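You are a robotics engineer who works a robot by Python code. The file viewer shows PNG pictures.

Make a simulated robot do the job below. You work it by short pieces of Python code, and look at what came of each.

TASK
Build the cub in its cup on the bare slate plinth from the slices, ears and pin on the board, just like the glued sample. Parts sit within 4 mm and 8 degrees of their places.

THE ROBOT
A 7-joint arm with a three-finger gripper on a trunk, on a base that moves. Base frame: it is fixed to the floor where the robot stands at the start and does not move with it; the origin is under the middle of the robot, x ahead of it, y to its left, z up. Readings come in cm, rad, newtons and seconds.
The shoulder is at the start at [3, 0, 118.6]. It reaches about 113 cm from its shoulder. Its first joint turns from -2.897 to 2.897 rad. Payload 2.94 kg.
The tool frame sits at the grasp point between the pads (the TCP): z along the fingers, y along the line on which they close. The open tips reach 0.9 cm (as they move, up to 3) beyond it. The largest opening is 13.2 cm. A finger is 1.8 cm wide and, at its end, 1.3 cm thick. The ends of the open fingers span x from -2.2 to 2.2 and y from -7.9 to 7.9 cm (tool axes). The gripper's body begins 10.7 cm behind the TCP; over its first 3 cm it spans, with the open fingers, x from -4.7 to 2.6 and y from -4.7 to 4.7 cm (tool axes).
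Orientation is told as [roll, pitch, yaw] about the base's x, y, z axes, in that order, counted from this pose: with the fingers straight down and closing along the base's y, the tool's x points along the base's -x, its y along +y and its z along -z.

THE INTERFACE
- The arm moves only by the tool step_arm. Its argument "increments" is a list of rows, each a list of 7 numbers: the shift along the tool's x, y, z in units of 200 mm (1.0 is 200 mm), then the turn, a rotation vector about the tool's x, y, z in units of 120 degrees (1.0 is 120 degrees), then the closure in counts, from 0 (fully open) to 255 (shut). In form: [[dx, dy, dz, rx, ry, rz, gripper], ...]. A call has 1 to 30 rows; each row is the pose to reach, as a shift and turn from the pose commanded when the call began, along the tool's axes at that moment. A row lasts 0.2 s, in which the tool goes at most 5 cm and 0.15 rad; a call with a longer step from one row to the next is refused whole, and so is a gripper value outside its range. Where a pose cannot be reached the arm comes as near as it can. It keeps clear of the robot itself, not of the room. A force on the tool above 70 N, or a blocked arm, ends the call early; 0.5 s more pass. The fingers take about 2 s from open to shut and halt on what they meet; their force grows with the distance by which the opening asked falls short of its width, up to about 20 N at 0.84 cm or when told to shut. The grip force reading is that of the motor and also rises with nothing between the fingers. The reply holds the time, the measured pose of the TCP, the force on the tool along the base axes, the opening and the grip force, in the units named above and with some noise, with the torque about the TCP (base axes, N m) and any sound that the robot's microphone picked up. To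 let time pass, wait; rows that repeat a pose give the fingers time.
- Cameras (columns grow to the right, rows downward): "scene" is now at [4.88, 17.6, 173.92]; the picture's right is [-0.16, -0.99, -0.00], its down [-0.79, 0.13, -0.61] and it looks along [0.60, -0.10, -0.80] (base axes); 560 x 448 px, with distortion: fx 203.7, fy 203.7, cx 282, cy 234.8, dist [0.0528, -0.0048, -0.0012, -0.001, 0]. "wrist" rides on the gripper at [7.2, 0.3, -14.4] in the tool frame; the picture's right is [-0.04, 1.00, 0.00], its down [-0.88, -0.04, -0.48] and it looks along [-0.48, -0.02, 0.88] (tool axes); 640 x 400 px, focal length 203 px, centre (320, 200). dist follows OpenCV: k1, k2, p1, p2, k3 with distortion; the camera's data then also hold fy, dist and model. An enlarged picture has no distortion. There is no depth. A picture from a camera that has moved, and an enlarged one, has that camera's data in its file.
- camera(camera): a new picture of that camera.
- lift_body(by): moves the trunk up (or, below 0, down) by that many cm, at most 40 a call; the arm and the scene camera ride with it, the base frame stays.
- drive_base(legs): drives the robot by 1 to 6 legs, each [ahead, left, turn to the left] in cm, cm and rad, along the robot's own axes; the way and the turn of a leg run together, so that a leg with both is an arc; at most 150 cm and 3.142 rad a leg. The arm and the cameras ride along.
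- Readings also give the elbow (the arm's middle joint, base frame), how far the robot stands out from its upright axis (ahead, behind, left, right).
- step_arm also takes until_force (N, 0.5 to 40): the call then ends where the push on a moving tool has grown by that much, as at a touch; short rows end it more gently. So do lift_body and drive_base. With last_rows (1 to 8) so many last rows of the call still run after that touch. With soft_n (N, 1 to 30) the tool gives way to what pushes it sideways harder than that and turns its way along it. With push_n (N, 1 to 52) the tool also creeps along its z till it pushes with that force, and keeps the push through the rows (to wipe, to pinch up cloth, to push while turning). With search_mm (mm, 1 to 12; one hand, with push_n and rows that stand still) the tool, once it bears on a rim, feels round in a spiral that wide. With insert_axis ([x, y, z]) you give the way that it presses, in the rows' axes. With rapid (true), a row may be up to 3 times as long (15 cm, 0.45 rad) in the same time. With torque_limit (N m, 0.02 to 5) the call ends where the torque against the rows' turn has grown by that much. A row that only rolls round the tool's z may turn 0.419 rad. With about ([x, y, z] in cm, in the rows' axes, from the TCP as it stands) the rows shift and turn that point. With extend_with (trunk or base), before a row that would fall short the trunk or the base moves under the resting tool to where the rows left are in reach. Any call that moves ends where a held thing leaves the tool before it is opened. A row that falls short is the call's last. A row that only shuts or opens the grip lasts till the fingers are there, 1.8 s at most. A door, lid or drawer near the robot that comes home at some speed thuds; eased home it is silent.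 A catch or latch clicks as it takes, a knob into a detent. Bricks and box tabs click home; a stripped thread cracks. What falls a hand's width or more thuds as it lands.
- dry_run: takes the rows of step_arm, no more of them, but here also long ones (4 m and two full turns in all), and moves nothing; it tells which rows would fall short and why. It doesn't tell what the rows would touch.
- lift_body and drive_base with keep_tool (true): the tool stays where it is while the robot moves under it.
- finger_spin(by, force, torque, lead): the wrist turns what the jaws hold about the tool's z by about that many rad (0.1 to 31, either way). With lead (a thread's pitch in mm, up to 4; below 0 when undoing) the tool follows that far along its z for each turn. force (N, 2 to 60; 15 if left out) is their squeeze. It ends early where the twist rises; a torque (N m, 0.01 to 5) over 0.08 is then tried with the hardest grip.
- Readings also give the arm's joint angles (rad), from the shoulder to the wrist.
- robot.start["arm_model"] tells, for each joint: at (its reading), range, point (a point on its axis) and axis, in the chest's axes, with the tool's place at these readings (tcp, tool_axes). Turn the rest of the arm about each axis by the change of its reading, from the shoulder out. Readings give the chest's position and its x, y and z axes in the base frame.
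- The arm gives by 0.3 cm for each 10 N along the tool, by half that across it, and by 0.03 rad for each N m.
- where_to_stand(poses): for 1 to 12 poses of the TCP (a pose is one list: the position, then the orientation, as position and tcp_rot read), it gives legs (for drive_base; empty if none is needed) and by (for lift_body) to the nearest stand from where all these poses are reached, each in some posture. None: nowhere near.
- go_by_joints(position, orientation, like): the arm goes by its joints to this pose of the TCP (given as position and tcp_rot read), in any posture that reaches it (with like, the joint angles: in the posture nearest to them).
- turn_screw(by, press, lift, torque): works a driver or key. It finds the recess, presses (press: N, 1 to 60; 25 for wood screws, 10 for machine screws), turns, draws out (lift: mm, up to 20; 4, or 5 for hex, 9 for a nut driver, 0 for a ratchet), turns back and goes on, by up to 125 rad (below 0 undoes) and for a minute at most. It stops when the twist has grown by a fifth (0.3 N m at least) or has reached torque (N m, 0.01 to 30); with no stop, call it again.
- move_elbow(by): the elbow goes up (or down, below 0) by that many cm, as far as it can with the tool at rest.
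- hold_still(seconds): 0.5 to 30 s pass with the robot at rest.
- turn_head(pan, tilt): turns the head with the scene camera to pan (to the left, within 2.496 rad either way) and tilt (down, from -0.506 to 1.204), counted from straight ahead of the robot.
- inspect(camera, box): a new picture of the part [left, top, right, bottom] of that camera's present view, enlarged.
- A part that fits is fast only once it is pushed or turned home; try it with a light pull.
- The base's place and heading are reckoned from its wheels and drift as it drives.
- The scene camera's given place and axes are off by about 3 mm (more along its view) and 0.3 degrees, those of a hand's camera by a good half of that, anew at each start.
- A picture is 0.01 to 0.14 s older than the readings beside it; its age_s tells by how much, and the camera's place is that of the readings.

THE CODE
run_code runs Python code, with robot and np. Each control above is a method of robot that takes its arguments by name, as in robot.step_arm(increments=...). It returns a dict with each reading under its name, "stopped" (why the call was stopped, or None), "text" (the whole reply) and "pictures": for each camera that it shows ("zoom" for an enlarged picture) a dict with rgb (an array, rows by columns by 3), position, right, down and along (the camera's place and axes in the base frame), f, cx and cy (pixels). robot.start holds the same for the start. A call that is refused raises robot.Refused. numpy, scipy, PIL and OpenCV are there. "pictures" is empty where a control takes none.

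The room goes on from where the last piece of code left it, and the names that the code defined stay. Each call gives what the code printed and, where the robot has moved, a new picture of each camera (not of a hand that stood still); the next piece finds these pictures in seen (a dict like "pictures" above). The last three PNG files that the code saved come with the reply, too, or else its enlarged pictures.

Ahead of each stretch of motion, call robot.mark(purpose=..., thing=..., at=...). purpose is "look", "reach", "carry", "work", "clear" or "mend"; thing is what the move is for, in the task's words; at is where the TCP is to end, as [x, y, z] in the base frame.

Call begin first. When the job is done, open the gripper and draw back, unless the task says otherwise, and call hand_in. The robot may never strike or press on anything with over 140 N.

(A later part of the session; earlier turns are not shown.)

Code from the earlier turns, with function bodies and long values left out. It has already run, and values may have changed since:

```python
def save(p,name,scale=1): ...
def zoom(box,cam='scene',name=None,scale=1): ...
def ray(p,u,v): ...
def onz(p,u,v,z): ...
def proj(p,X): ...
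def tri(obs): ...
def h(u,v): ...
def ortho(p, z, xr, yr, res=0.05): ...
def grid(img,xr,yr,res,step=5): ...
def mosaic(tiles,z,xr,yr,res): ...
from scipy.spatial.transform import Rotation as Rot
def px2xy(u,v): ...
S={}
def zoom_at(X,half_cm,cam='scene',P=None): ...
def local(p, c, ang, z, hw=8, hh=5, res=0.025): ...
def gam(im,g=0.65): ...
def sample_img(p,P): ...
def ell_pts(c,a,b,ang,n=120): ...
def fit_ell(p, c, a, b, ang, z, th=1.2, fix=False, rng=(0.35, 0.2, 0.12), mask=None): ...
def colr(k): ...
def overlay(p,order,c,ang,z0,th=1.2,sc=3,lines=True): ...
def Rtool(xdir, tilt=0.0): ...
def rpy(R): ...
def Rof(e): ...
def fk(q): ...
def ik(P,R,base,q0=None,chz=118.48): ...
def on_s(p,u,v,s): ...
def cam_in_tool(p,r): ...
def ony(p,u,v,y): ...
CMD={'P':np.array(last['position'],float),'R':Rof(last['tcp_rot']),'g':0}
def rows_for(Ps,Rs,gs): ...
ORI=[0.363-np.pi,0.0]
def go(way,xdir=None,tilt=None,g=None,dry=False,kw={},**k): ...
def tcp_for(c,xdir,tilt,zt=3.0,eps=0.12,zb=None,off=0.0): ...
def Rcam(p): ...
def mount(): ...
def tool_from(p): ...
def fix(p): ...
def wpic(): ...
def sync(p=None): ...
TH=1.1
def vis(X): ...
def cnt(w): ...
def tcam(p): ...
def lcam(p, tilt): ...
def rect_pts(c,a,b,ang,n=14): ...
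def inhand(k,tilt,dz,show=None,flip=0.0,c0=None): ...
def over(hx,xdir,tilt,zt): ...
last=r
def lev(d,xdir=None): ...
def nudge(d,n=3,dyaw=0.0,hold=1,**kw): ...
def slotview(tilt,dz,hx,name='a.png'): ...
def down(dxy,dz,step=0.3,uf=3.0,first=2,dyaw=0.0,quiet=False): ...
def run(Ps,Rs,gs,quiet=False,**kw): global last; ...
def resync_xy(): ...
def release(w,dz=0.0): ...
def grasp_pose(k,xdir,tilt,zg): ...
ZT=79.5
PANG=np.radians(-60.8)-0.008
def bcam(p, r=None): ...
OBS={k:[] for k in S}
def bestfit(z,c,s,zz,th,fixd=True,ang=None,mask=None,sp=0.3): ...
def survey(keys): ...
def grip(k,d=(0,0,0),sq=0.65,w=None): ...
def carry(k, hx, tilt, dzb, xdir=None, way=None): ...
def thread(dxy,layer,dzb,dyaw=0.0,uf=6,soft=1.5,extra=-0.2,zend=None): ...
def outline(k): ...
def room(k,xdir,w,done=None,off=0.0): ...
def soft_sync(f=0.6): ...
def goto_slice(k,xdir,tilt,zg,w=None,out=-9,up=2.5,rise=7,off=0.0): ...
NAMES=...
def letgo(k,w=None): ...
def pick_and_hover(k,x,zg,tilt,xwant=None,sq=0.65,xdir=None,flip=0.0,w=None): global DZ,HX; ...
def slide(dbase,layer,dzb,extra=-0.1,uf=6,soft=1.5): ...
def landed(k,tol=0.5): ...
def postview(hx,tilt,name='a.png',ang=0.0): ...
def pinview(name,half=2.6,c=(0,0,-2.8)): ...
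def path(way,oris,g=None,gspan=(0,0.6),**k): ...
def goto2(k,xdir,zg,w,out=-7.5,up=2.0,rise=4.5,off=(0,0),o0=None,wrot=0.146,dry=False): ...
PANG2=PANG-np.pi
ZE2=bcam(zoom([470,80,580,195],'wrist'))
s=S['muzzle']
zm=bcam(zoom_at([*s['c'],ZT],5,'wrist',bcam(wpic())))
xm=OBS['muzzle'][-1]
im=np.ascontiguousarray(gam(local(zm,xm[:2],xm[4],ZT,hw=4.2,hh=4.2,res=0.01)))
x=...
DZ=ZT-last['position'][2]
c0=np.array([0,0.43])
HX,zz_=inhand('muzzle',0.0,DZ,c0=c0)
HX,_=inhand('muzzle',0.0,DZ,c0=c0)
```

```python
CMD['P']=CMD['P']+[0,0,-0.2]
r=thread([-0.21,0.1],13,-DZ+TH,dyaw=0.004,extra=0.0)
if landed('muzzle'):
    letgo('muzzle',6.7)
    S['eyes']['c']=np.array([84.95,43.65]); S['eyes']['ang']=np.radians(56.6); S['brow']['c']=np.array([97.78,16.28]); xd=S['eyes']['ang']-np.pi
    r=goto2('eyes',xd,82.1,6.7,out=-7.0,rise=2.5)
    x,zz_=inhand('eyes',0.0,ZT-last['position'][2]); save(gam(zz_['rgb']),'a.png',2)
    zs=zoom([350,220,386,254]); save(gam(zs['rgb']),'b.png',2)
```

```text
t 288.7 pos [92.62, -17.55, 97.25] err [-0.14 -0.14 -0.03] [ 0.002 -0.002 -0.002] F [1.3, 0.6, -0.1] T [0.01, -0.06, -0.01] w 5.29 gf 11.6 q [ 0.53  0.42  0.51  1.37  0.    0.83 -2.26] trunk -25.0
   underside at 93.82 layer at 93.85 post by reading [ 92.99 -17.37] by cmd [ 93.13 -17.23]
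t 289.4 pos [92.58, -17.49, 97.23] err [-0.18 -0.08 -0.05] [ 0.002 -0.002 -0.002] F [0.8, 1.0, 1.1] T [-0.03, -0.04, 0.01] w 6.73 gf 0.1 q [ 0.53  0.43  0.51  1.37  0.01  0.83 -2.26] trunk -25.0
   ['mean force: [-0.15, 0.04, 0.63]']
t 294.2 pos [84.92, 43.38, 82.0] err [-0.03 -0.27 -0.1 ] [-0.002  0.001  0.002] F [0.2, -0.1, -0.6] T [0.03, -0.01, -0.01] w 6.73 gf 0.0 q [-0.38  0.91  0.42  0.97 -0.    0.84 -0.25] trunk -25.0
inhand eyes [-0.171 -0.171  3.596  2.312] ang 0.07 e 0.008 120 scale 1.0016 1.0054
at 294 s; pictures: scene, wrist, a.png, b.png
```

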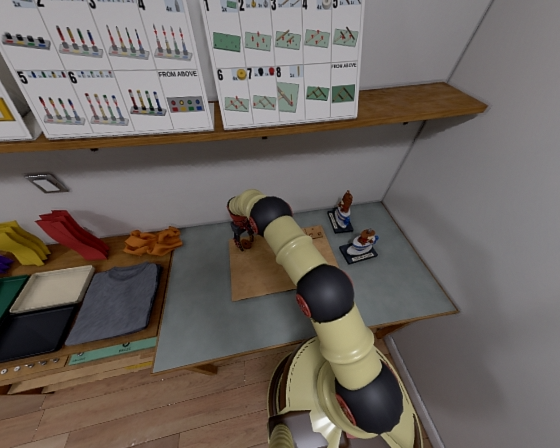

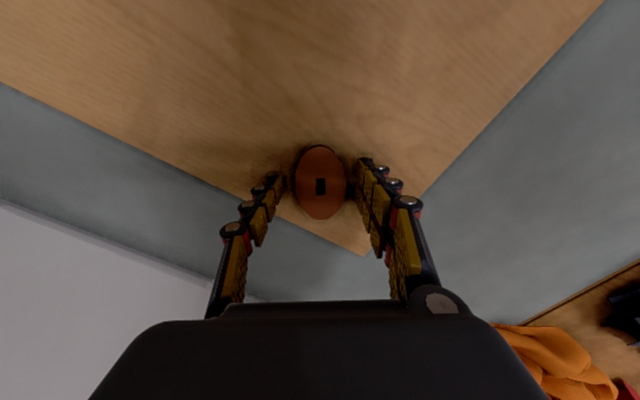

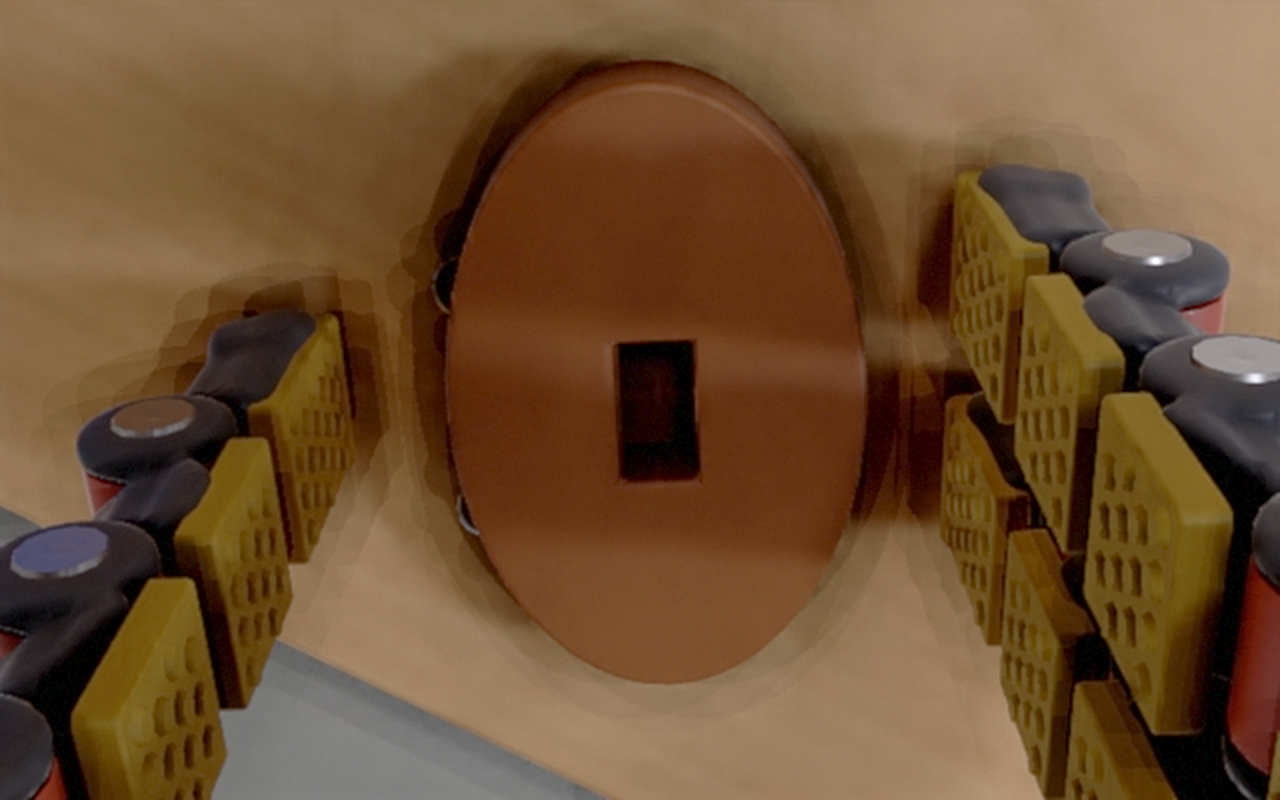

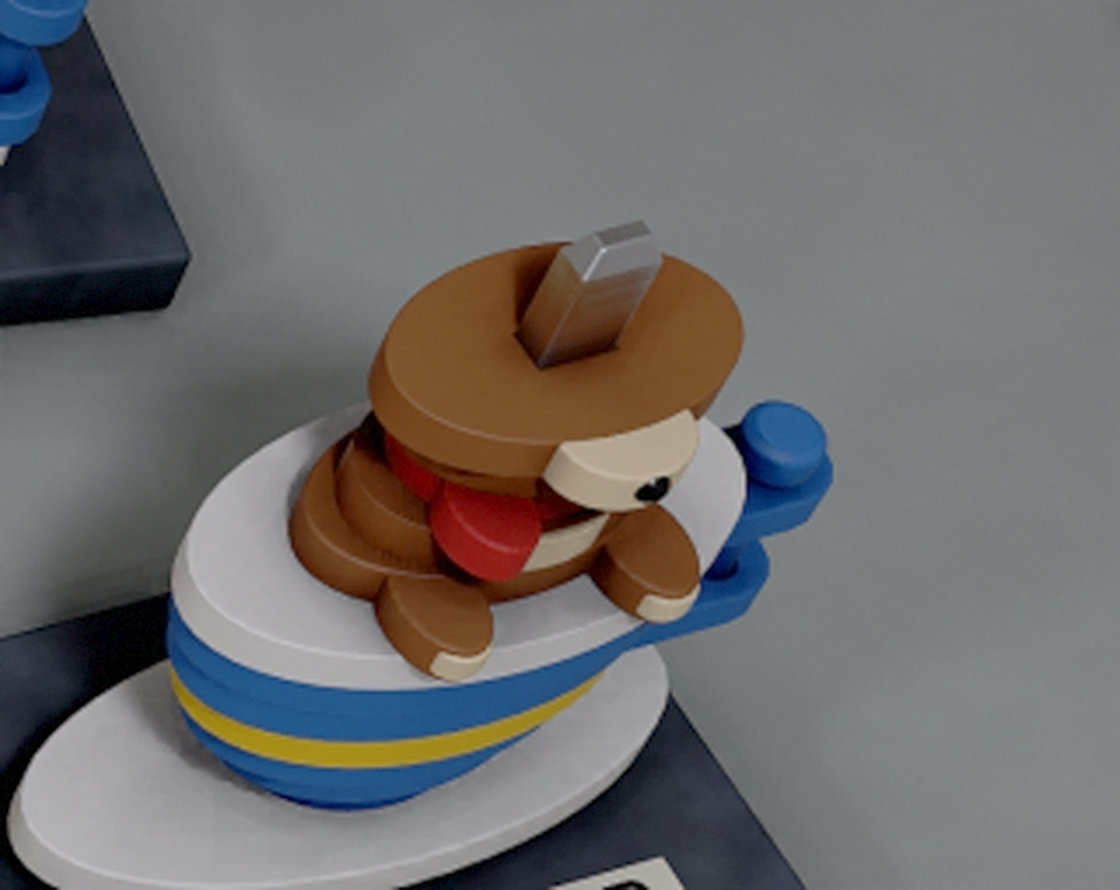

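```python
POST=np.array([93.22,-17.3]); PREAD=np.array([93.14,-17.25])
z=pick_and_hover('eyes',x,82.0,0.0,xdir=PANG2+0.016); W_HELD=last['gripper_width']
```

```text
t 295.8 pos [85.01, 43.48, 82.01] err [-0.03 -0.31 -0.09] [-0.008 -0.001  0.001] F [-0.1, -0.2, 0.4] T [-0.01, -0.03, 0.01] w 4.54 gf 11.1 q [-0.38  0.91  0.42  0.96 -0.    0.85 -0.25] trunk -25.0
   ['mean force: [-0.22, -0.45, 0.07]']
inhand eyes [ 0.016 -0.065  3.58   2.305] ang 0.01 e 0.012 120 scale 0.9971 1.0025
t 301.5 pos [92.72, -17.25, 102.26] err [-0.45  0.1  -0.15] [-0.001 -0.002 -0.001] F [0.0, -0.8, 0.3] T [-0.01, 0.0, -0.01] w 4.54 gf 11.8 q [0.53 0.37 0.48 1.37 0.   0.92 0.89] trunk -25.0
inhand eyes [ 0.037 -0.073  3.578  2.298] ang 0.13 e 0.011 120 scale 0.9966 0.9994
   offset by readings [-0.25 -0.29]
at 302 s; pictures: scene, wrist, a.png
```

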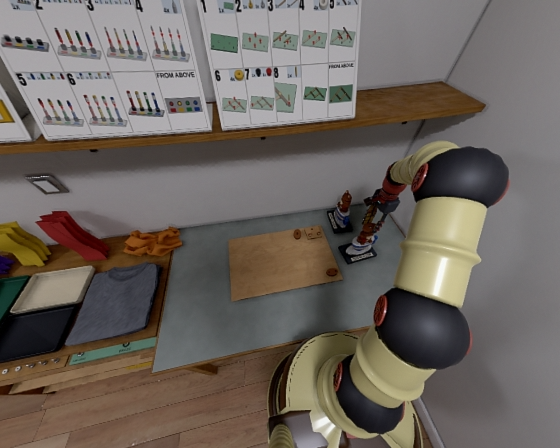

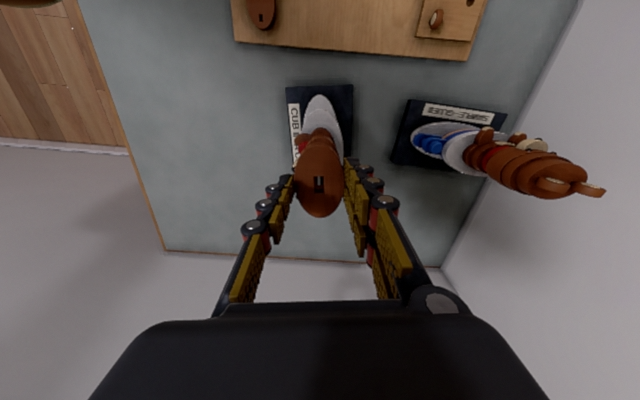

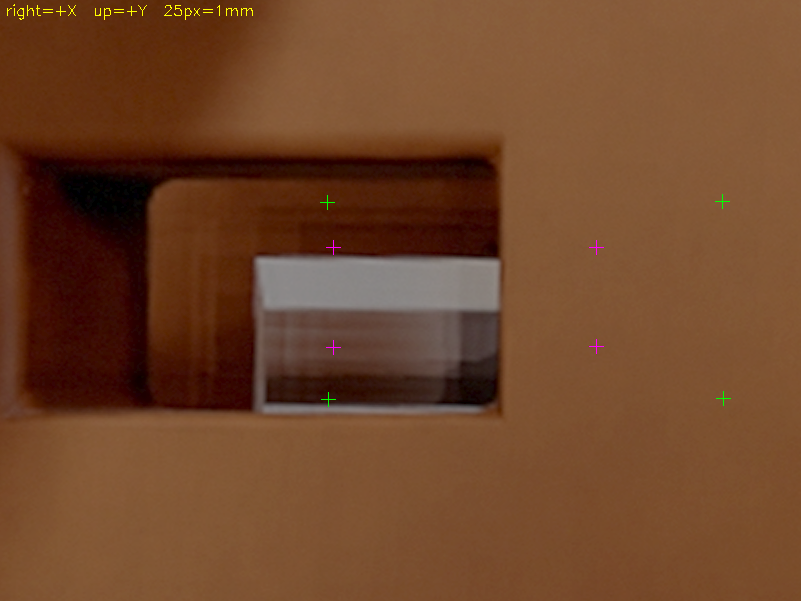

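```python
r=thread([-0.27,-0.23],14,-DZ+TH,dyaw=-0.003,extra=0.05); print(landed('eyes'))
xd=S['brow']['ang']-np.pi
for q in [(455,27),(830,0),(240,740),(848,706)]:
    p=onz(ZE2,*h(*q),79.55); print(p.round(2),lev([*(p[:2]-S['brow']['c']),0],-xd).round(2))
```

```text
t 304.2 pos [93.18, -17.28, 98.56] err [-0.32  0.19 -0.05] [-0.001 -0.002  0.002] F [-0.6, -0.5, -0.1] T [-0.01, 0.05, 0.0] w 4.54 gf 12.0 q [0.53 0.42 0.5  1.36 0.   0.86 0.89] trunk -25.0
   underside at 94.95 layer at 94.95 post by reading [ 93.23 -17.21] by cmd [ 93.55 -17.4 ]
True
[95.38  9.88 79.55] [3.16 6.06 0.  ]
[98.92 11.39 79.55] [-0.54  4.99  0.  ]
[98.68  2.27 79.55] [ 0.81 14.01  0.  ]
[105.96   5.35  79.55] [-6.79 11.84  0.  ]
at 304 s; pictures: scene, wrist
```

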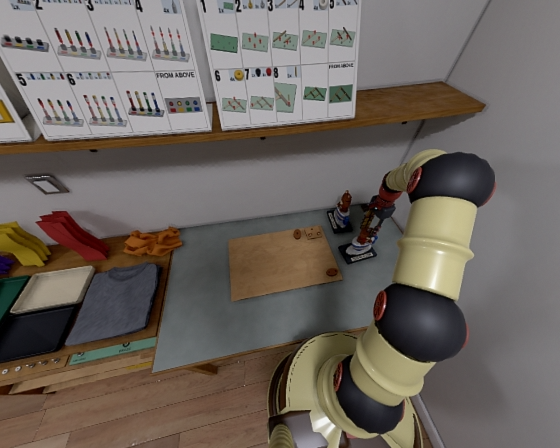

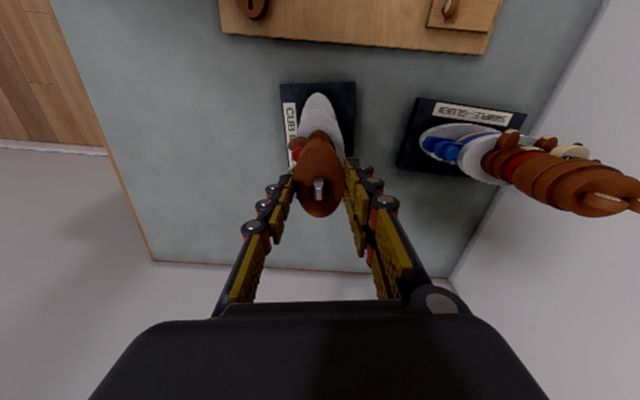

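```python
letgo('eyes',5.9)
r=goto2('brow',xd,82.15,5.9,out=7.0,rise=2.2)
x,zz_=inhand('brow',0.0,ZT-last['position'][2]); save(gam(zz_['rgb']),'a.png')
ZE3=bcam(zoom([130,130,260,225],'wrist')); save(gam(ZE3['rgb']),'b.png',2)
```

```text
t 305.2 pos [93.21, -17.27, 98.53] err [-0.29  0.2  -0.08] [-0.001  0.     0.002] F [-0.5, 0.2, -0.6] T [0.01, 0.03, 0.0] w 5.89 gf 0.1 q [0.53 0.42 0.5  1.35 0.   0.86 0.89] trunk -25.0
   ['mean force: [-0.77, 0.32, 0.02]']
t 308.3 pos [97.57, 16.29, 82.26] err [-0.21  0.01  0.11] [-0.005 -0.001  0.001] F [0.2, -0.9, 0.2] T [-0.01, 0.0, 0.0] w 5.89 gf 0.1 q [ 0.03  0.82  0.48  1.07 -0.    0.78  0.21] trunk -25.0
inhand brow [-0.268  0.012  3.415  2.208] ang 0.08 e 0.01 120 scale 1.0053 0.9972
at 308 s; pictures: scene, wrist, a.png, b.png
```

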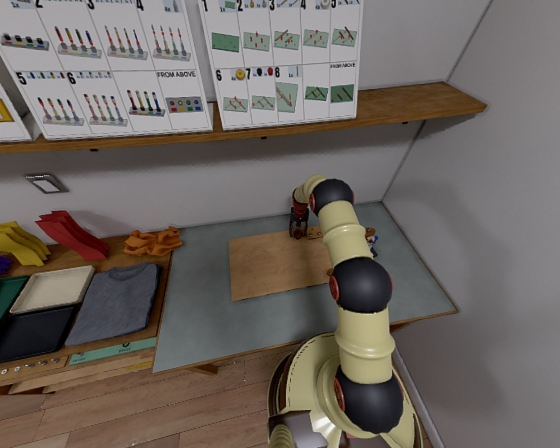

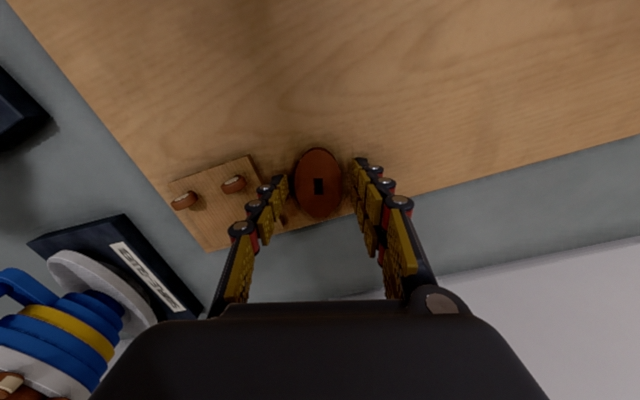

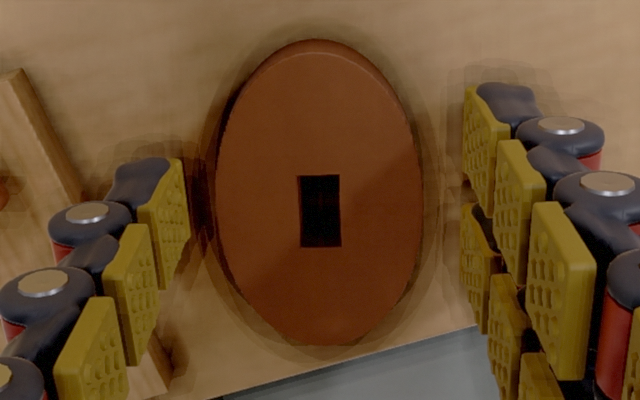

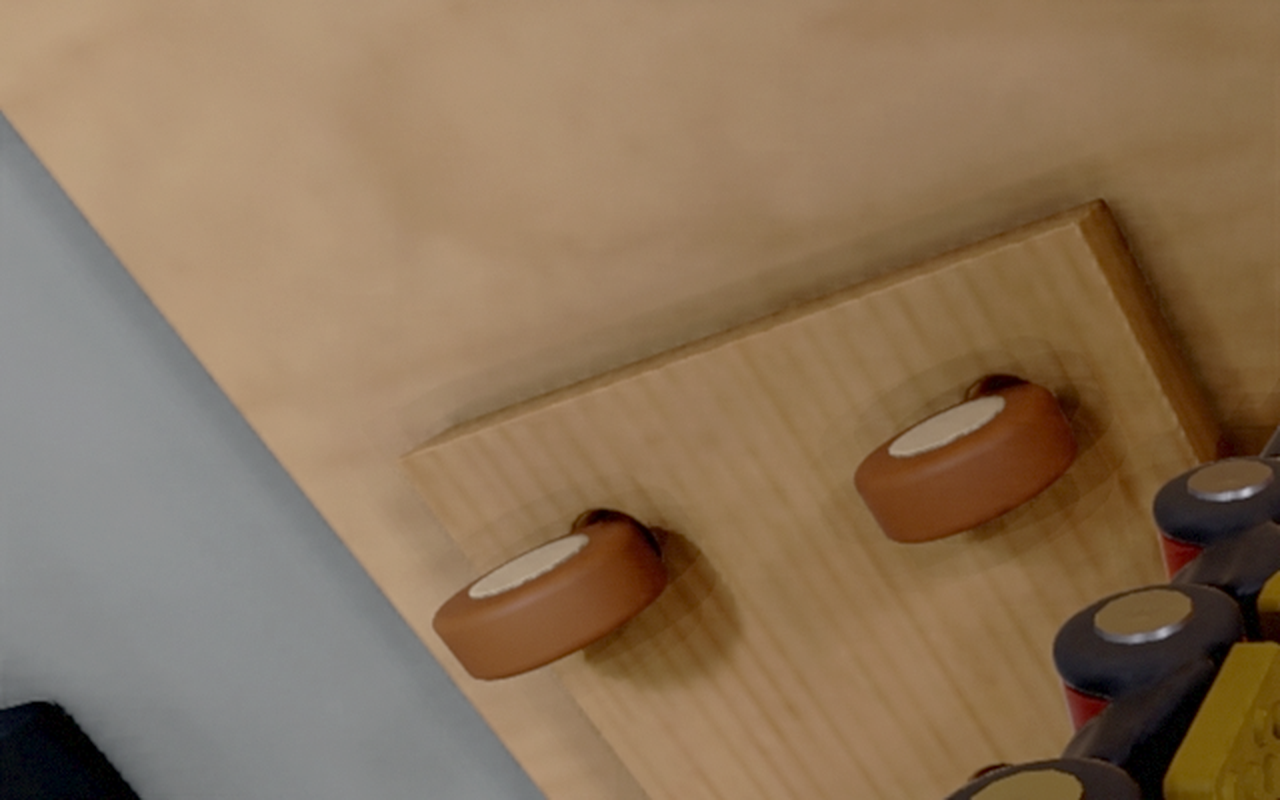

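```python
ZE3a=bcam(zoom([212,165,256,202],'wrist')); ZE3b=bcam(zoom([162,182,206,219],'wrist'))
POST=np.array([93.32,-17.32]); PREAD=np.array([93.18,-17.24])
z=pick_and_hover('brow',x,82.0,0.0,xdir=PANG2+0.014); W_HELD=last['gripper_width']
save(np.hstack([gam(ZE3a['rgb']),gam(ZE3b['rgb'])]),'c.png')
```

```text
t 310.1 pos [97.69, 16.28, 82.05] err [-0.36 -0.03  0.16] [-0.005  0.001  0.001] F [-1.1, -0.1, 1.8] T [0.03, 0.02, 0.0] w 4.35 gf 11.8 q [ 0.03  0.83  0.48  1.05 -0.    0.78  0.21] trunk -25.0
   ['mean force: [-0.45, 0.47, 1.28]']
inhand brow [ 0.051 -0.085  3.397  2.219] ang -0.07 e 0.011 120 scale 1.0 1.0024
STOPPED: stopped in row 11: the held thing left the tool; the commanded pose is now the measured one
t 312.7 pos [94.79, -5.0, 102.68] err [-0.26 -0.15 -0.48] [ 0.006 -0.001  0.067] F [0.5, 0.8, 0.7] T [-0.06, 0.05, 0.03] w 3.67 gf 0.1 q [0.34 0.4  0.46 1.33 0.01 0.94 0.83] trunk -25.0
   ['heard: thud']
inhand brow [0.42  0.014 3.454 2.259] ang -3.23 e 0.031 120 scale 1.017 1.0203
   offset by readings [-10.27   7.43]
at 313 s; pictures: scene, wrist, a.png, c.png
```

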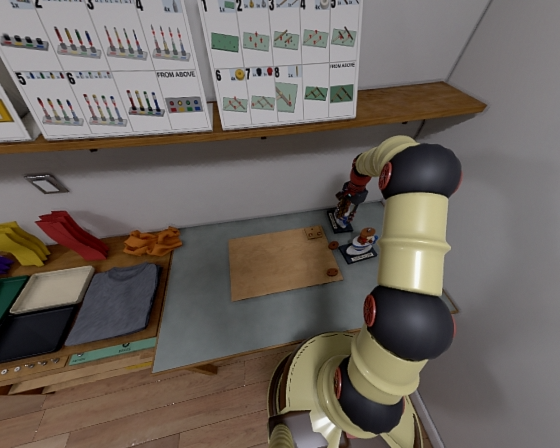

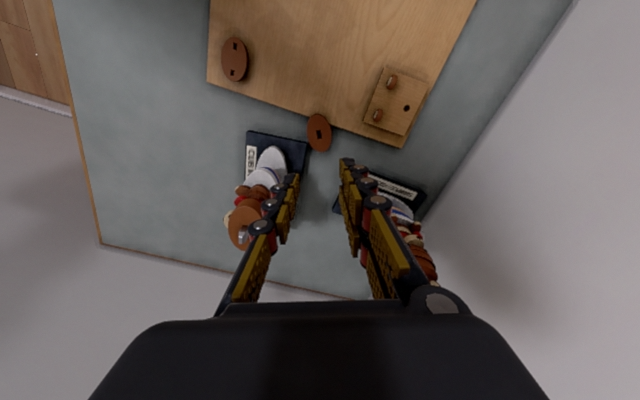

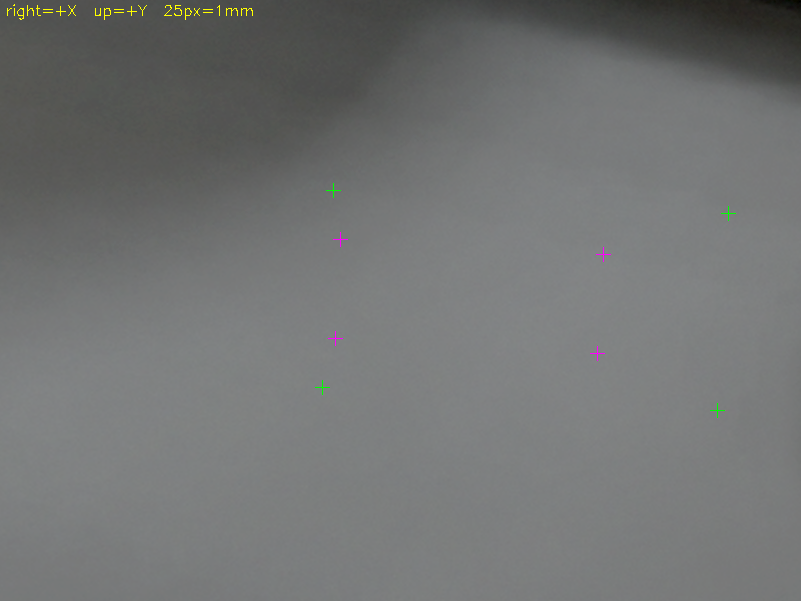

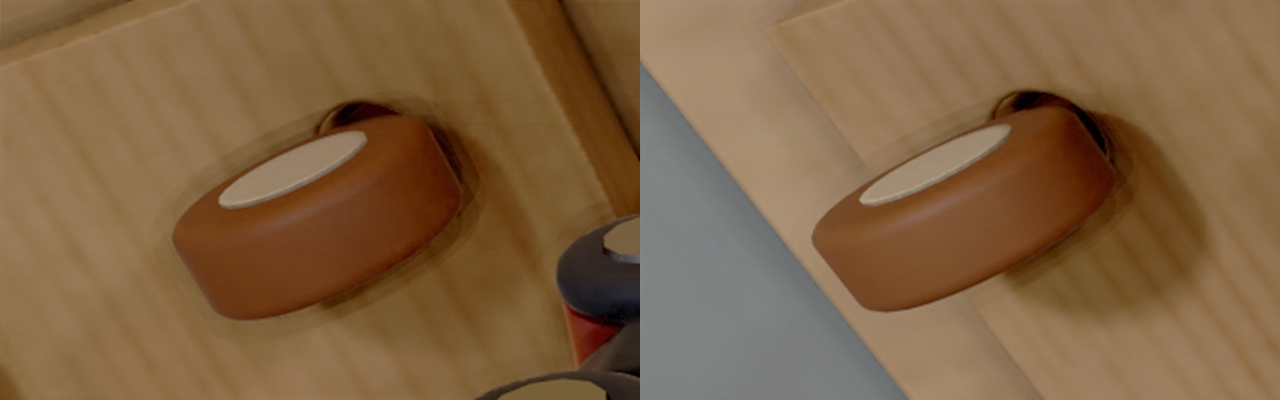

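```python
print(last['text'])
CMD.update(P=np.array(last['position'],float),R=Rof(last['tcp_rot'])); ORI[:]=[last['tcp_rot'][2]-np.pi,0.0]; print(np.degrees(ORI))
zd=bcam(zoom([290,100,350,165],'wrist')); save(gam(zd['rgb']),'a.png',2)
zs=zoom([322,232,352,258]); save(gam(zs['rgb']),'b.png',2)
zs2=zoom([298,218,385,280]); save(gam(zs2['rgb']),'c.png',2)
```

```text
time: 312.7
position: [94.79, -5.0, 102.68]
tcp_rot: [0.005, 0.004, -0.812]
wrist_force: [0.5, 0.8, 0.7]
wrist_torque: [-0.06, 0.05, 0.03]
gripper_width: 3.67
grip_force: 0.1
joint angles: [0.342, 0.4, 0.459, 1.332, 0.01, 0.942, 0.827]
elbow: [58.34, -6.21, 150.89]
joints allow a turn about the tool's z of: [2.094, -3.84]
trunk travel left (down, up): [-25.0, 29.0]
robot x, y, heading: [27.18, -7.78, 0.361]
stands out: [70.6, 27.6, 27.5, 27.1]
chest position: [27.65, -7.62, 118.49]
chest axes: [[0.9347, 0.3554, -0.0067], [-0.3555, 0.9347, -0.0008], [0.006, 0.0031, 1.0]]
head pan, tilt: [-0.161, 0.916]
heard: thud
stopped in row 11: the held thing left the tool; the commanded pose is now the measured one
[-226.52417296    0.        ]
at 313 s; pictures: a.png, b.png, c.png
```

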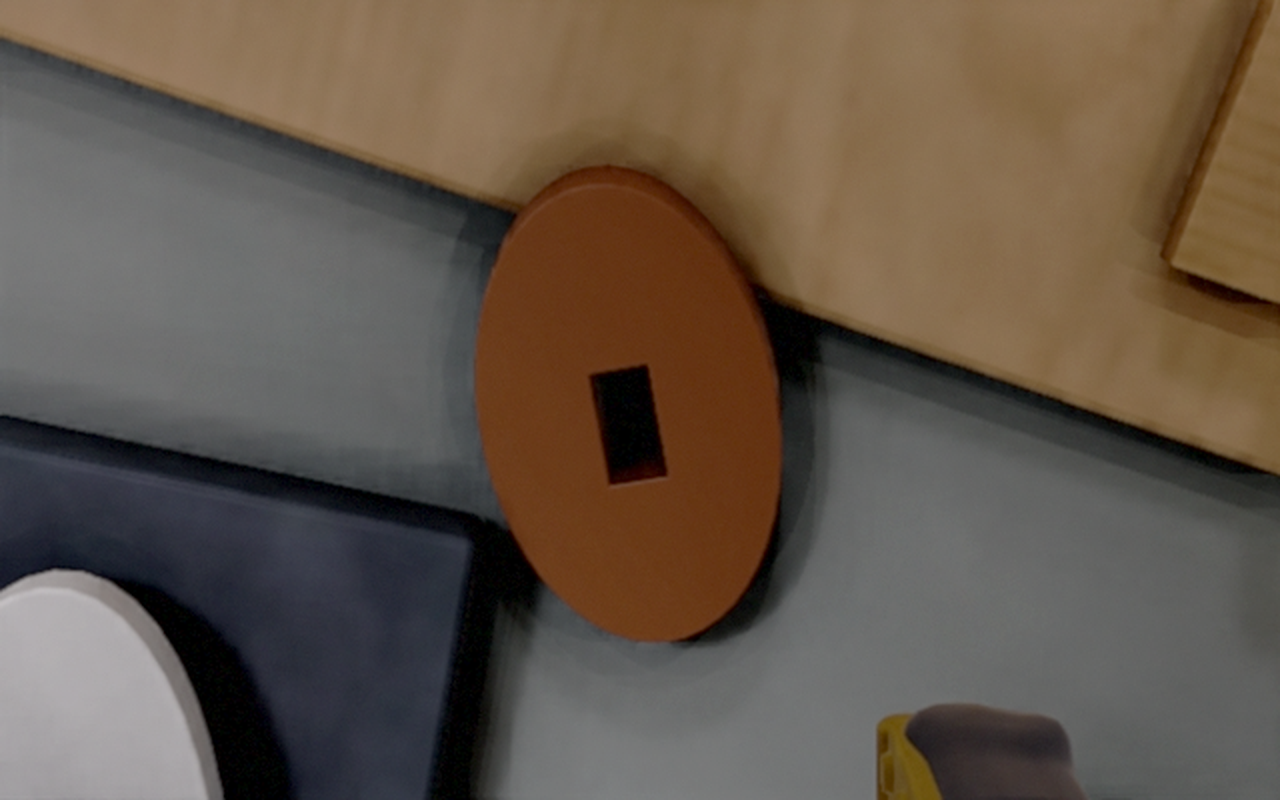

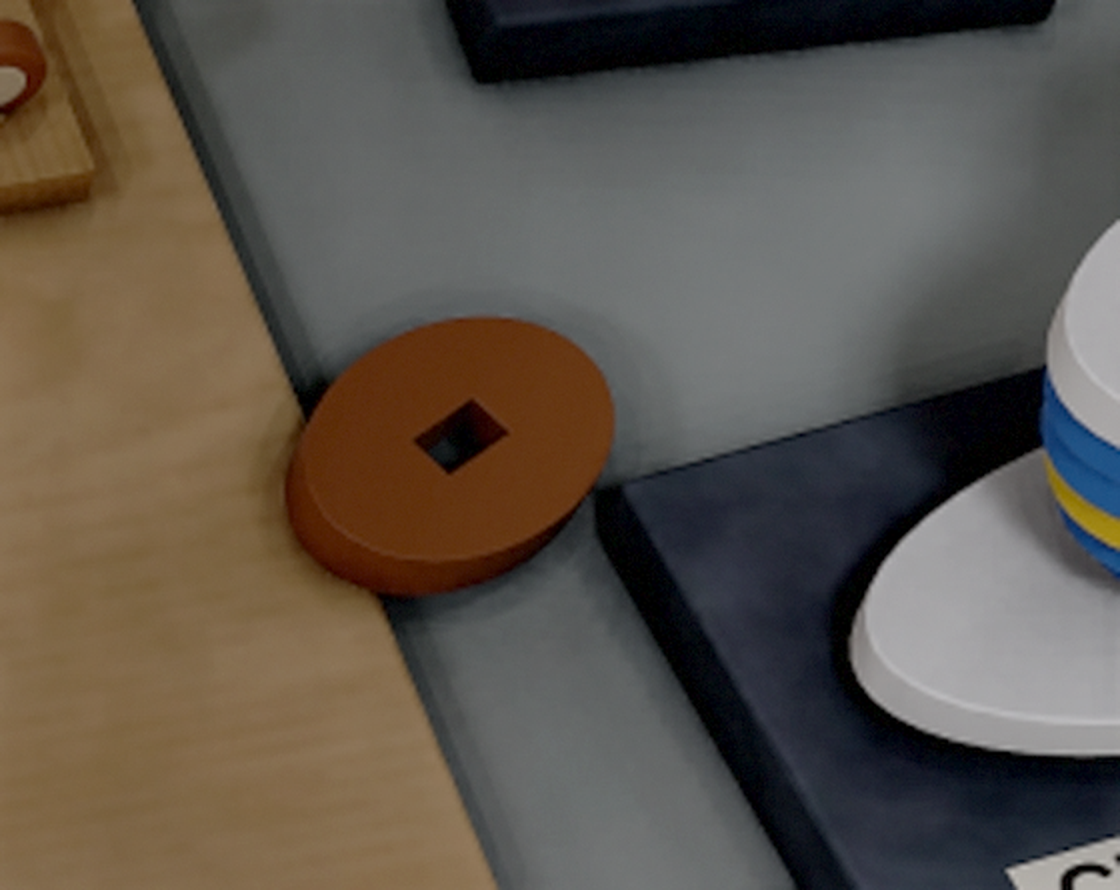

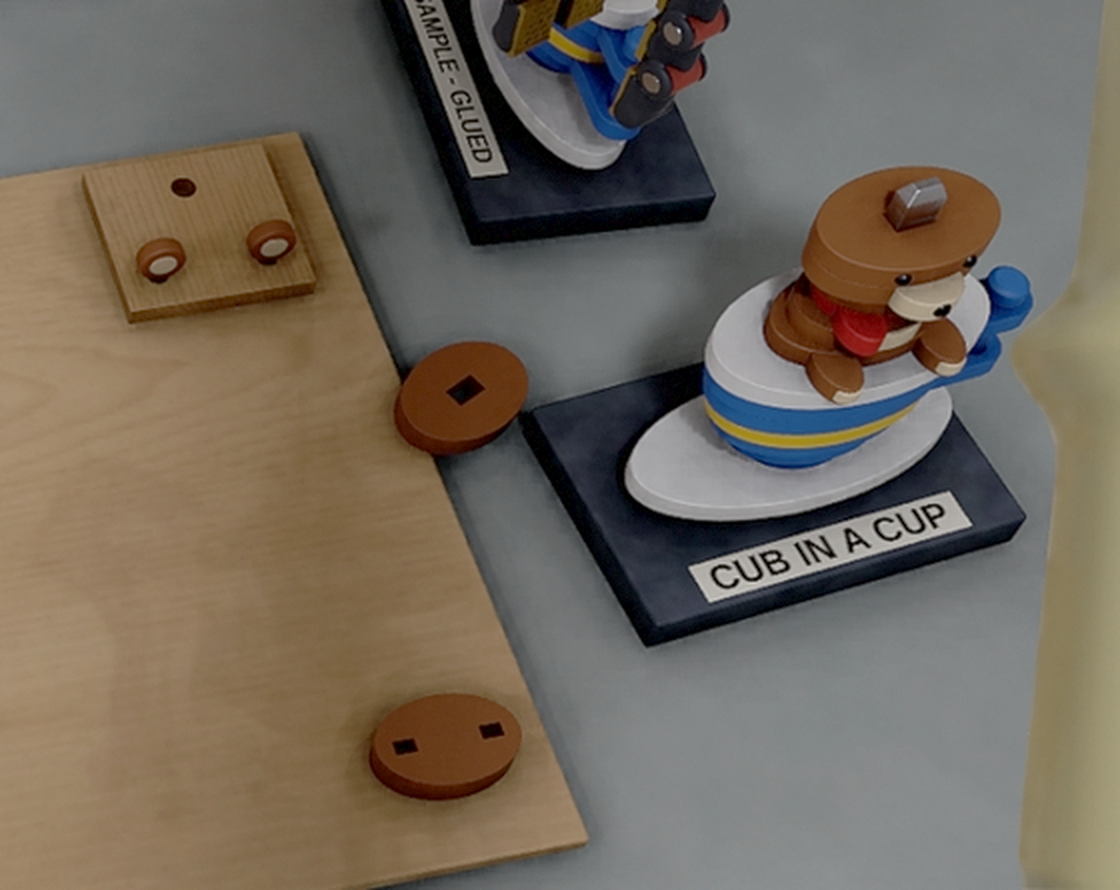

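```python
e1=onz(zd,*h(200,100),78.4); e2=onz(zd,*h(1100,410),78.4); print('board edge',e1.round(2),e2.round(2),np.degrees(np.arctan2(*(e2-e1)[1::-1])))
ed=(e2-e1)/np.linalg.norm(e2-e1); en=np.array([ed[1],-ed[0],0])
b0=onz(zs2,*h(587,838),78.6); o,d=ray(zs2,*h(586,846)); print('board thickness hint',(o+d*np.dot(b0[:2]-o[:2],d[:2])/np.dot(d[:2],d[:2]))[2]-78.6)
def plane_cam(p,Q,org):
    d=dict(p); d.pop('_f',None); d['position']=Q.T@(p['position']-org)
    for k in ('right','down','along'): d[k]=Q.T@np.array(p[k])
    return d
s=S['brow']
zsb=dict(zs); zsb['position']=zs['position']+np.array([-0.5,0.22,-0.2])
for tl in (0,3,6,9,12):
    Q=Rot.from_rotvec(ed*np.radians(tl)).as_matrix(); out=[]
    for p,uv in ((zd,(628,424)),(zsb,(462,437))):
        pc=plane_cam(p,Q,e1); c=onz(pc,*h(*uv),1.1)
        x,e,n=bestfit(pc,c[:2],s,1.1,1.08,fixd=False,ang=np.radians(137),sp=0.1); out.append(((Q@[x[0],x[1],1.1]+e1).round(2),x[2:4].round(3),np.degrees(x[4]).round(1),round(e,3)))
    print(tl,(Q@[0,0,1]).round(2),out)
print('plinth corner',onz(zd,*h(472,540),79.5).round(2))
```

```text
board edge [87.07 -5.12 78.4 ] [99.71  0.27 78.4 ] 23.07548828499652
board thickness hint -0.583892680197664
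0 [0. 0. 1.] [(array([94.35, -4.26, 79.5 ]), array([3.321, 2.188]), np.float64(141.5), 0.009), (array([94.06, -4.46, 79.5 ]), array([3.154, 2.206]), np.float64(137.9), 0.011)]
3 [ 0.02 -0.05  1.  ] [(array([94.38, -4.31, 79.39]), array([3.335, 2.19 ]), np.float64(141.7), 0.008), (array([94.16, -4.51, 79.39]), array([3.233, 2.206]), np.float64(138.8), 0.01)]
6 [ 0.04 -0.1   0.99] [(array([94.42, -4.36, 79.28]), array([3.359, 2.194]), np.float64(141.5), 0.007), (array([94.26, -4.56, 79.26]), array([3.324, 2.205]), np.float64(139.8), 0.009)]
9 [ 0.06 -0.14  0.99] [(array([94.45, -4.41, 79.16]), array([3.392, 2.196]), np.float64(141.3), 0.002), (array([94.37, -4.61, 79.13]), array([3.431, 2.203]), np.float64(140.6), 0.009)]
12 [ 0.08 -0.19  0.98] [(array([94.49, -4.47, 79.03]), array([3.435, 2.198]), np.float64(141.0), 0.003), (array([94.48, -4.67, 79.  ]), array([3.553, 2.2  ]), np.float64(141.5), 0.009)]
plinth corner [93.73 -7.13 79.5 ]
at 313 s; pictures: none, as the robot has not moved
```

```python
Q=Rot.from_rotvec(ed*np.radians(7.3)).as_matrix(); xd=np.radians(141.2-360); RB=Q@Rtool(xd,0.0)
CB=np.array([94.43,-4.42,79.22])
GB=CB+RB@np.array([0.62,-0.0,-2.4]); print(GB)
HB=GB+RB@np.array([0,0,-1.9])
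def line(P1,R1,n,g=None,hold=0,**kw):
    P0=CMD['P'];R0_=CMD['R']; rv=Rot.from_matrix(R1@R0_.T).as_rotvec(); t=np.arange(1,n+1)/n; f=np.r_[t*t*(3-2*t),np.ones(hold)]
    g=CMD['g'] if g is None else g
    return run([P0+(P1-P0)*a for a in f],[Rot.from_rotvec(rv*min(1,a*1.3)).as_matrix()@R0_ for a in f],[g]*len(f),**kw)
robot.mark(purpose='mend',thing='fallen brown brow slice',at=GB.round(1).tolist())
r=line(HB,RB,9,g=cnt(5.5))
dz=-2.4-1.9
x,zz_=inhand('brow',0.0,dz,c0=np.array([-0.6,0])); save(gam(zz_['rgb']),'a.png',2)
zs=zoom([320,215,375,260]); save(gam(zs['rgb']),'b.png',2)
```

```text
[94.06807276 -4.31613847 81.67002479]
t 315.0 pos [94.21, -4.71, 83.5] err [ 0.05 -0.17 -0.05] [ 0.004 -0.005  0.008] F [-0.9, 0.3, 0.6] T [-0.03, -0.03, 0.0] w 5.47 gf 0.1 q [0.38 0.65 0.56 1.25 0.18 0.72 0.52] trunk -25.0
inhand brow [-0.525  0.032  3.379  2.198] ang -0.42 e 0.009 120 scale 0.9948 0.9928
at 315 s; pictures: scene, wrist, a.png, b.png
```

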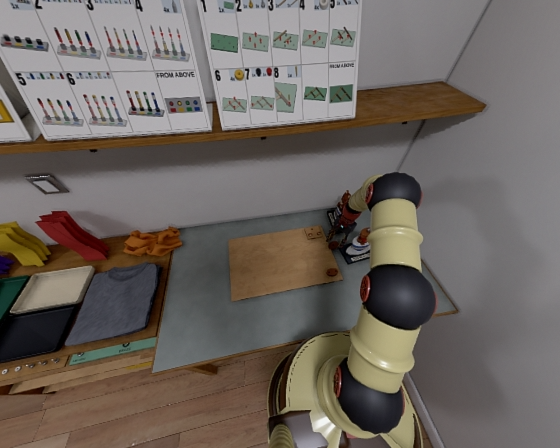

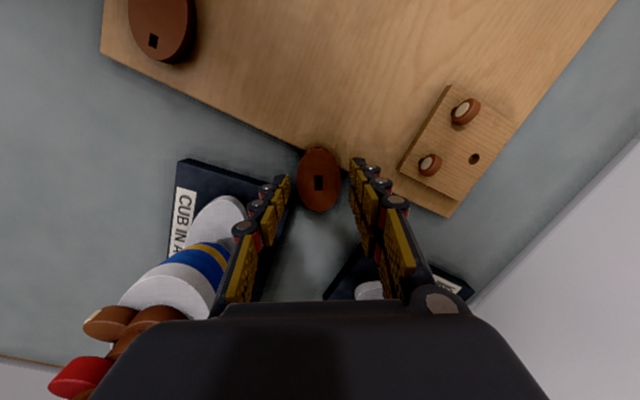

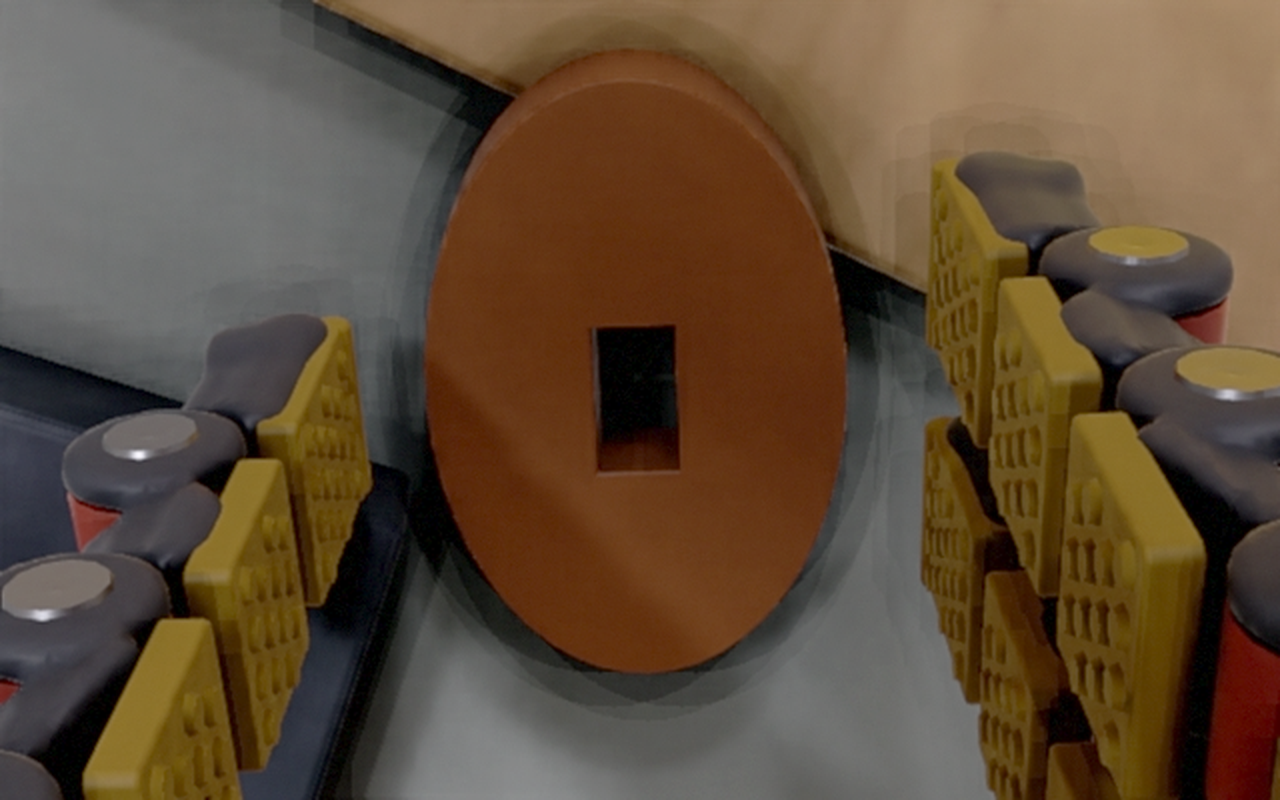

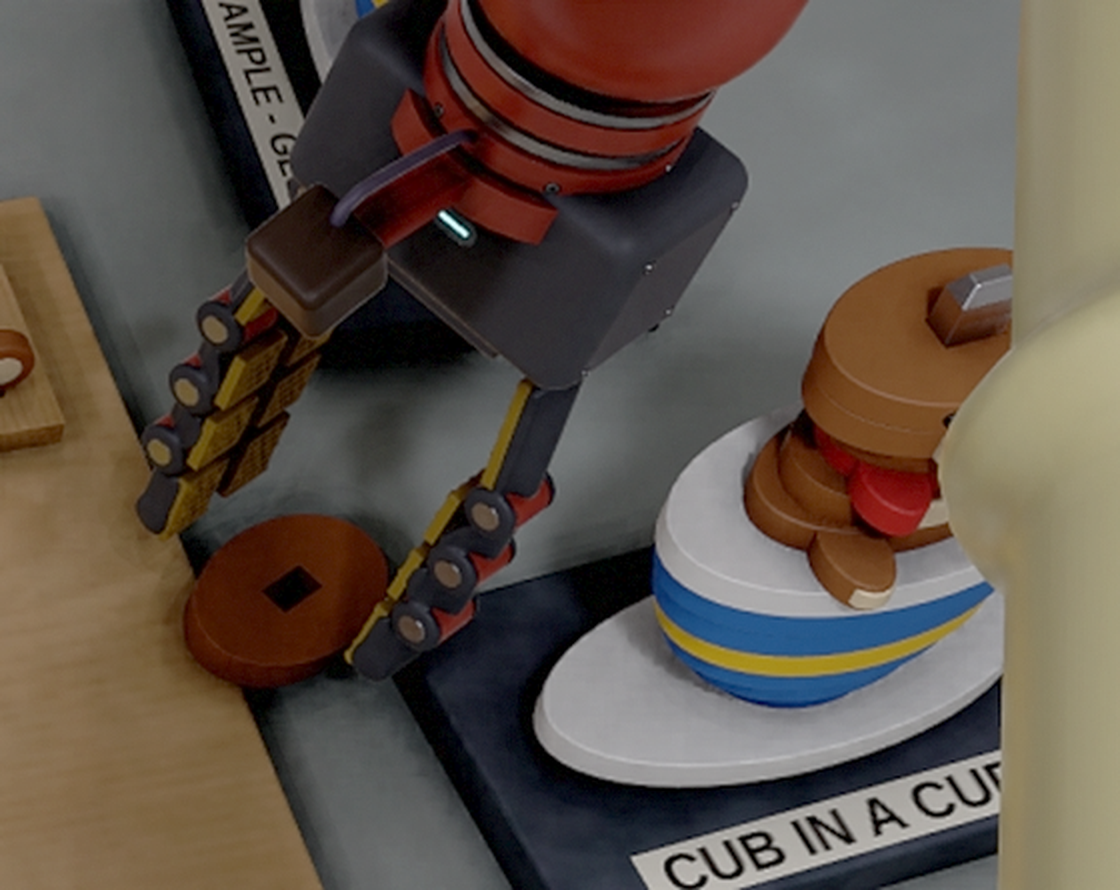

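```python
Pn=np.array(last['position']); Rn=Rof(last['tcp_rot']); zb_=dict(tcam(zz_)); zb_['position']=Pn+Rn@zb_['position']
for k in ('right','down','along'): zb_[k]=Rn@zb_[k]
E=[Rn.T@(onz(zb_,*h(*q),79.45)-Pn) for q in [(2,403),(60,422),(405,520)]]; print(np.round(E,2))
xe=np.interp(-4.05,[E[0][1],E[2][1]],[E[0][0],E[2][0]]); print('plinth edge at the finger back',xe)
dx=float(np.clip(xe+0.9+0.3,0,0.35)); print(dx)
P0=CMD['P']; Ps=[P0+RB@np.array([dx*min(1,(i+1)/2),0.03,1.85*(i+1)/6]) for i in range(6)]
r=run(Ps,[RB]*6,[CMD['g']]*6,until_force=3)
x,zz_=inhand('brow',0.0,-2.4,c0=np.array([-0.6-dx,0])); save(gam(zz_['rgb']),'a.png',2)
```

```text
[[-0.03 -6.42  3.66]
 [-0.27 -5.88  3.67]
 [-1.57 -2.5   3.74]]
plinth edge at the finger back -0.9646674192507809
0.2353325807492191
t 316.7 pos [94.04, -4.37, 81.8] err [ 0.13 -0.22  0.05] [ 0.004 -0.005  0.008] F [-0.3, 0.6, -0.6] T [-0.01, 0.02, -0.04] w 5.47 gf 0.0 q [0.37 0.67 0.58 1.24 0.19 0.7  0.51] trunk -25.0
inhand brow [-0.683  0.033  3.337  2.181] ang -0.22 e 0.001 120 scale 0.9823 0.9852
at 317 s; pictures: scene, wrist, a.png
```

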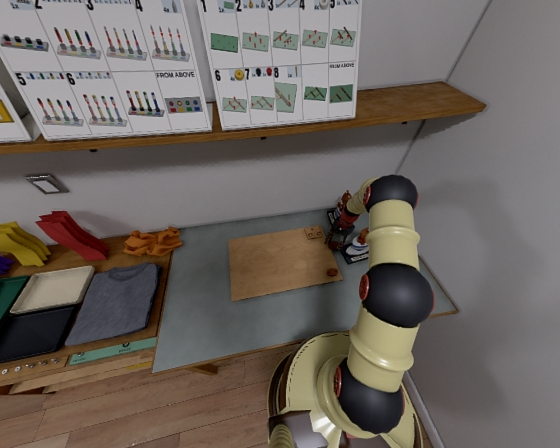

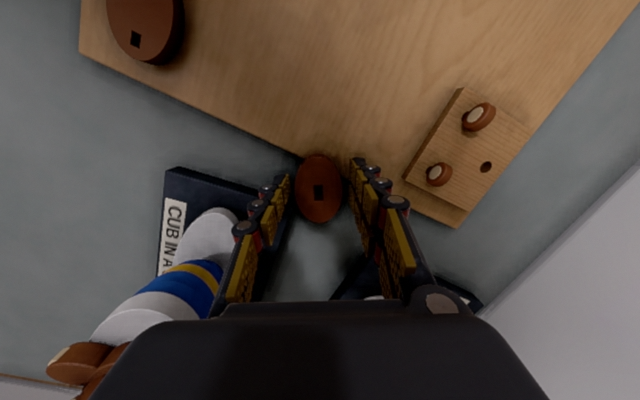

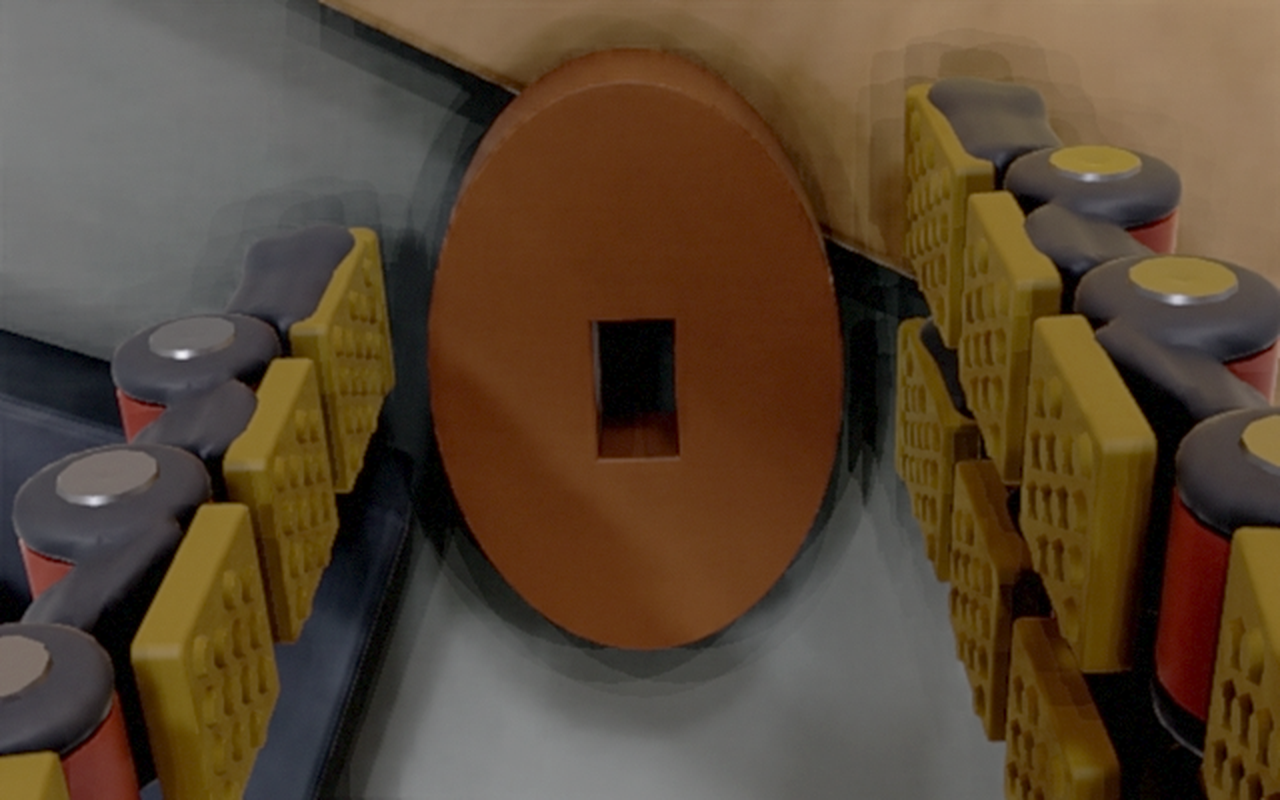

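```python
P0=CMD['P']; P1=P0+RB@np.array([0,-0.06,0.1]); P2=P0+RB@np.array([-0.27,-0.06,0.24]); g1=cnt(4.8); g2=cnt(3.4)
r=run([P0,P1,P2,P2,P2,P2],[RB]*6,[g1,g1,g1,g1,g2,g2])
x,zz_=inhand('brow',0.0,-2.42,c0=np.array([-0.5,0])); save(gam(zz_['rgb']),'b.png')
robot.mark(purpose='carry',thing=NAMES['brow'],at=[93.4,-17.7,99.6])
r=line(CMD['P']+np.array([-0.3,0.8,4.0]),RB,4)
x,zz_=inhand('brow',0.0,-2.42,c0=np.array([-0.5,0])); save(gam(zz_['rgb']),'a.png')
```

```text
t 319.0 pos [94.05, -4.51, 81.6] err [-0.02 -0.17  0.12] [ 0.005 -0.002  0.007] F [-1.3, -0.1, -0.1] T [0.04, 0.02, -0.01] w 4.35 gf 17.7 q [0.38 0.68 0.57 1.23 0.19 0.7  0.51] trunk -25.0
   ['mean force: [-0.18, 0.17, 0.1]']
inhand brow [-0.55  -0.053  3.398  2.219] ang -0.19 e 0.009 120 scale 1.0003 1.0021
t 320.2 pos [93.76, -3.71, 85.57] err [-0.01 -0.17  0.09] [ 0.005 -0.002  0.007] F [-0.3, 0.6, -0.1] T [-0.02, -0.03, -0.04] w 4.35 gf 17.8 q [0.36 0.61 0.56 1.28 0.18 0.74 0.53] trunk -25.0
inhand brow [-0.539 -0.06   3.383  2.207] ang -0.32 e 0.001 120 scale 0.9959 0.9966
at 320 s; pictures: scene, wrist, b.png, a.png
```

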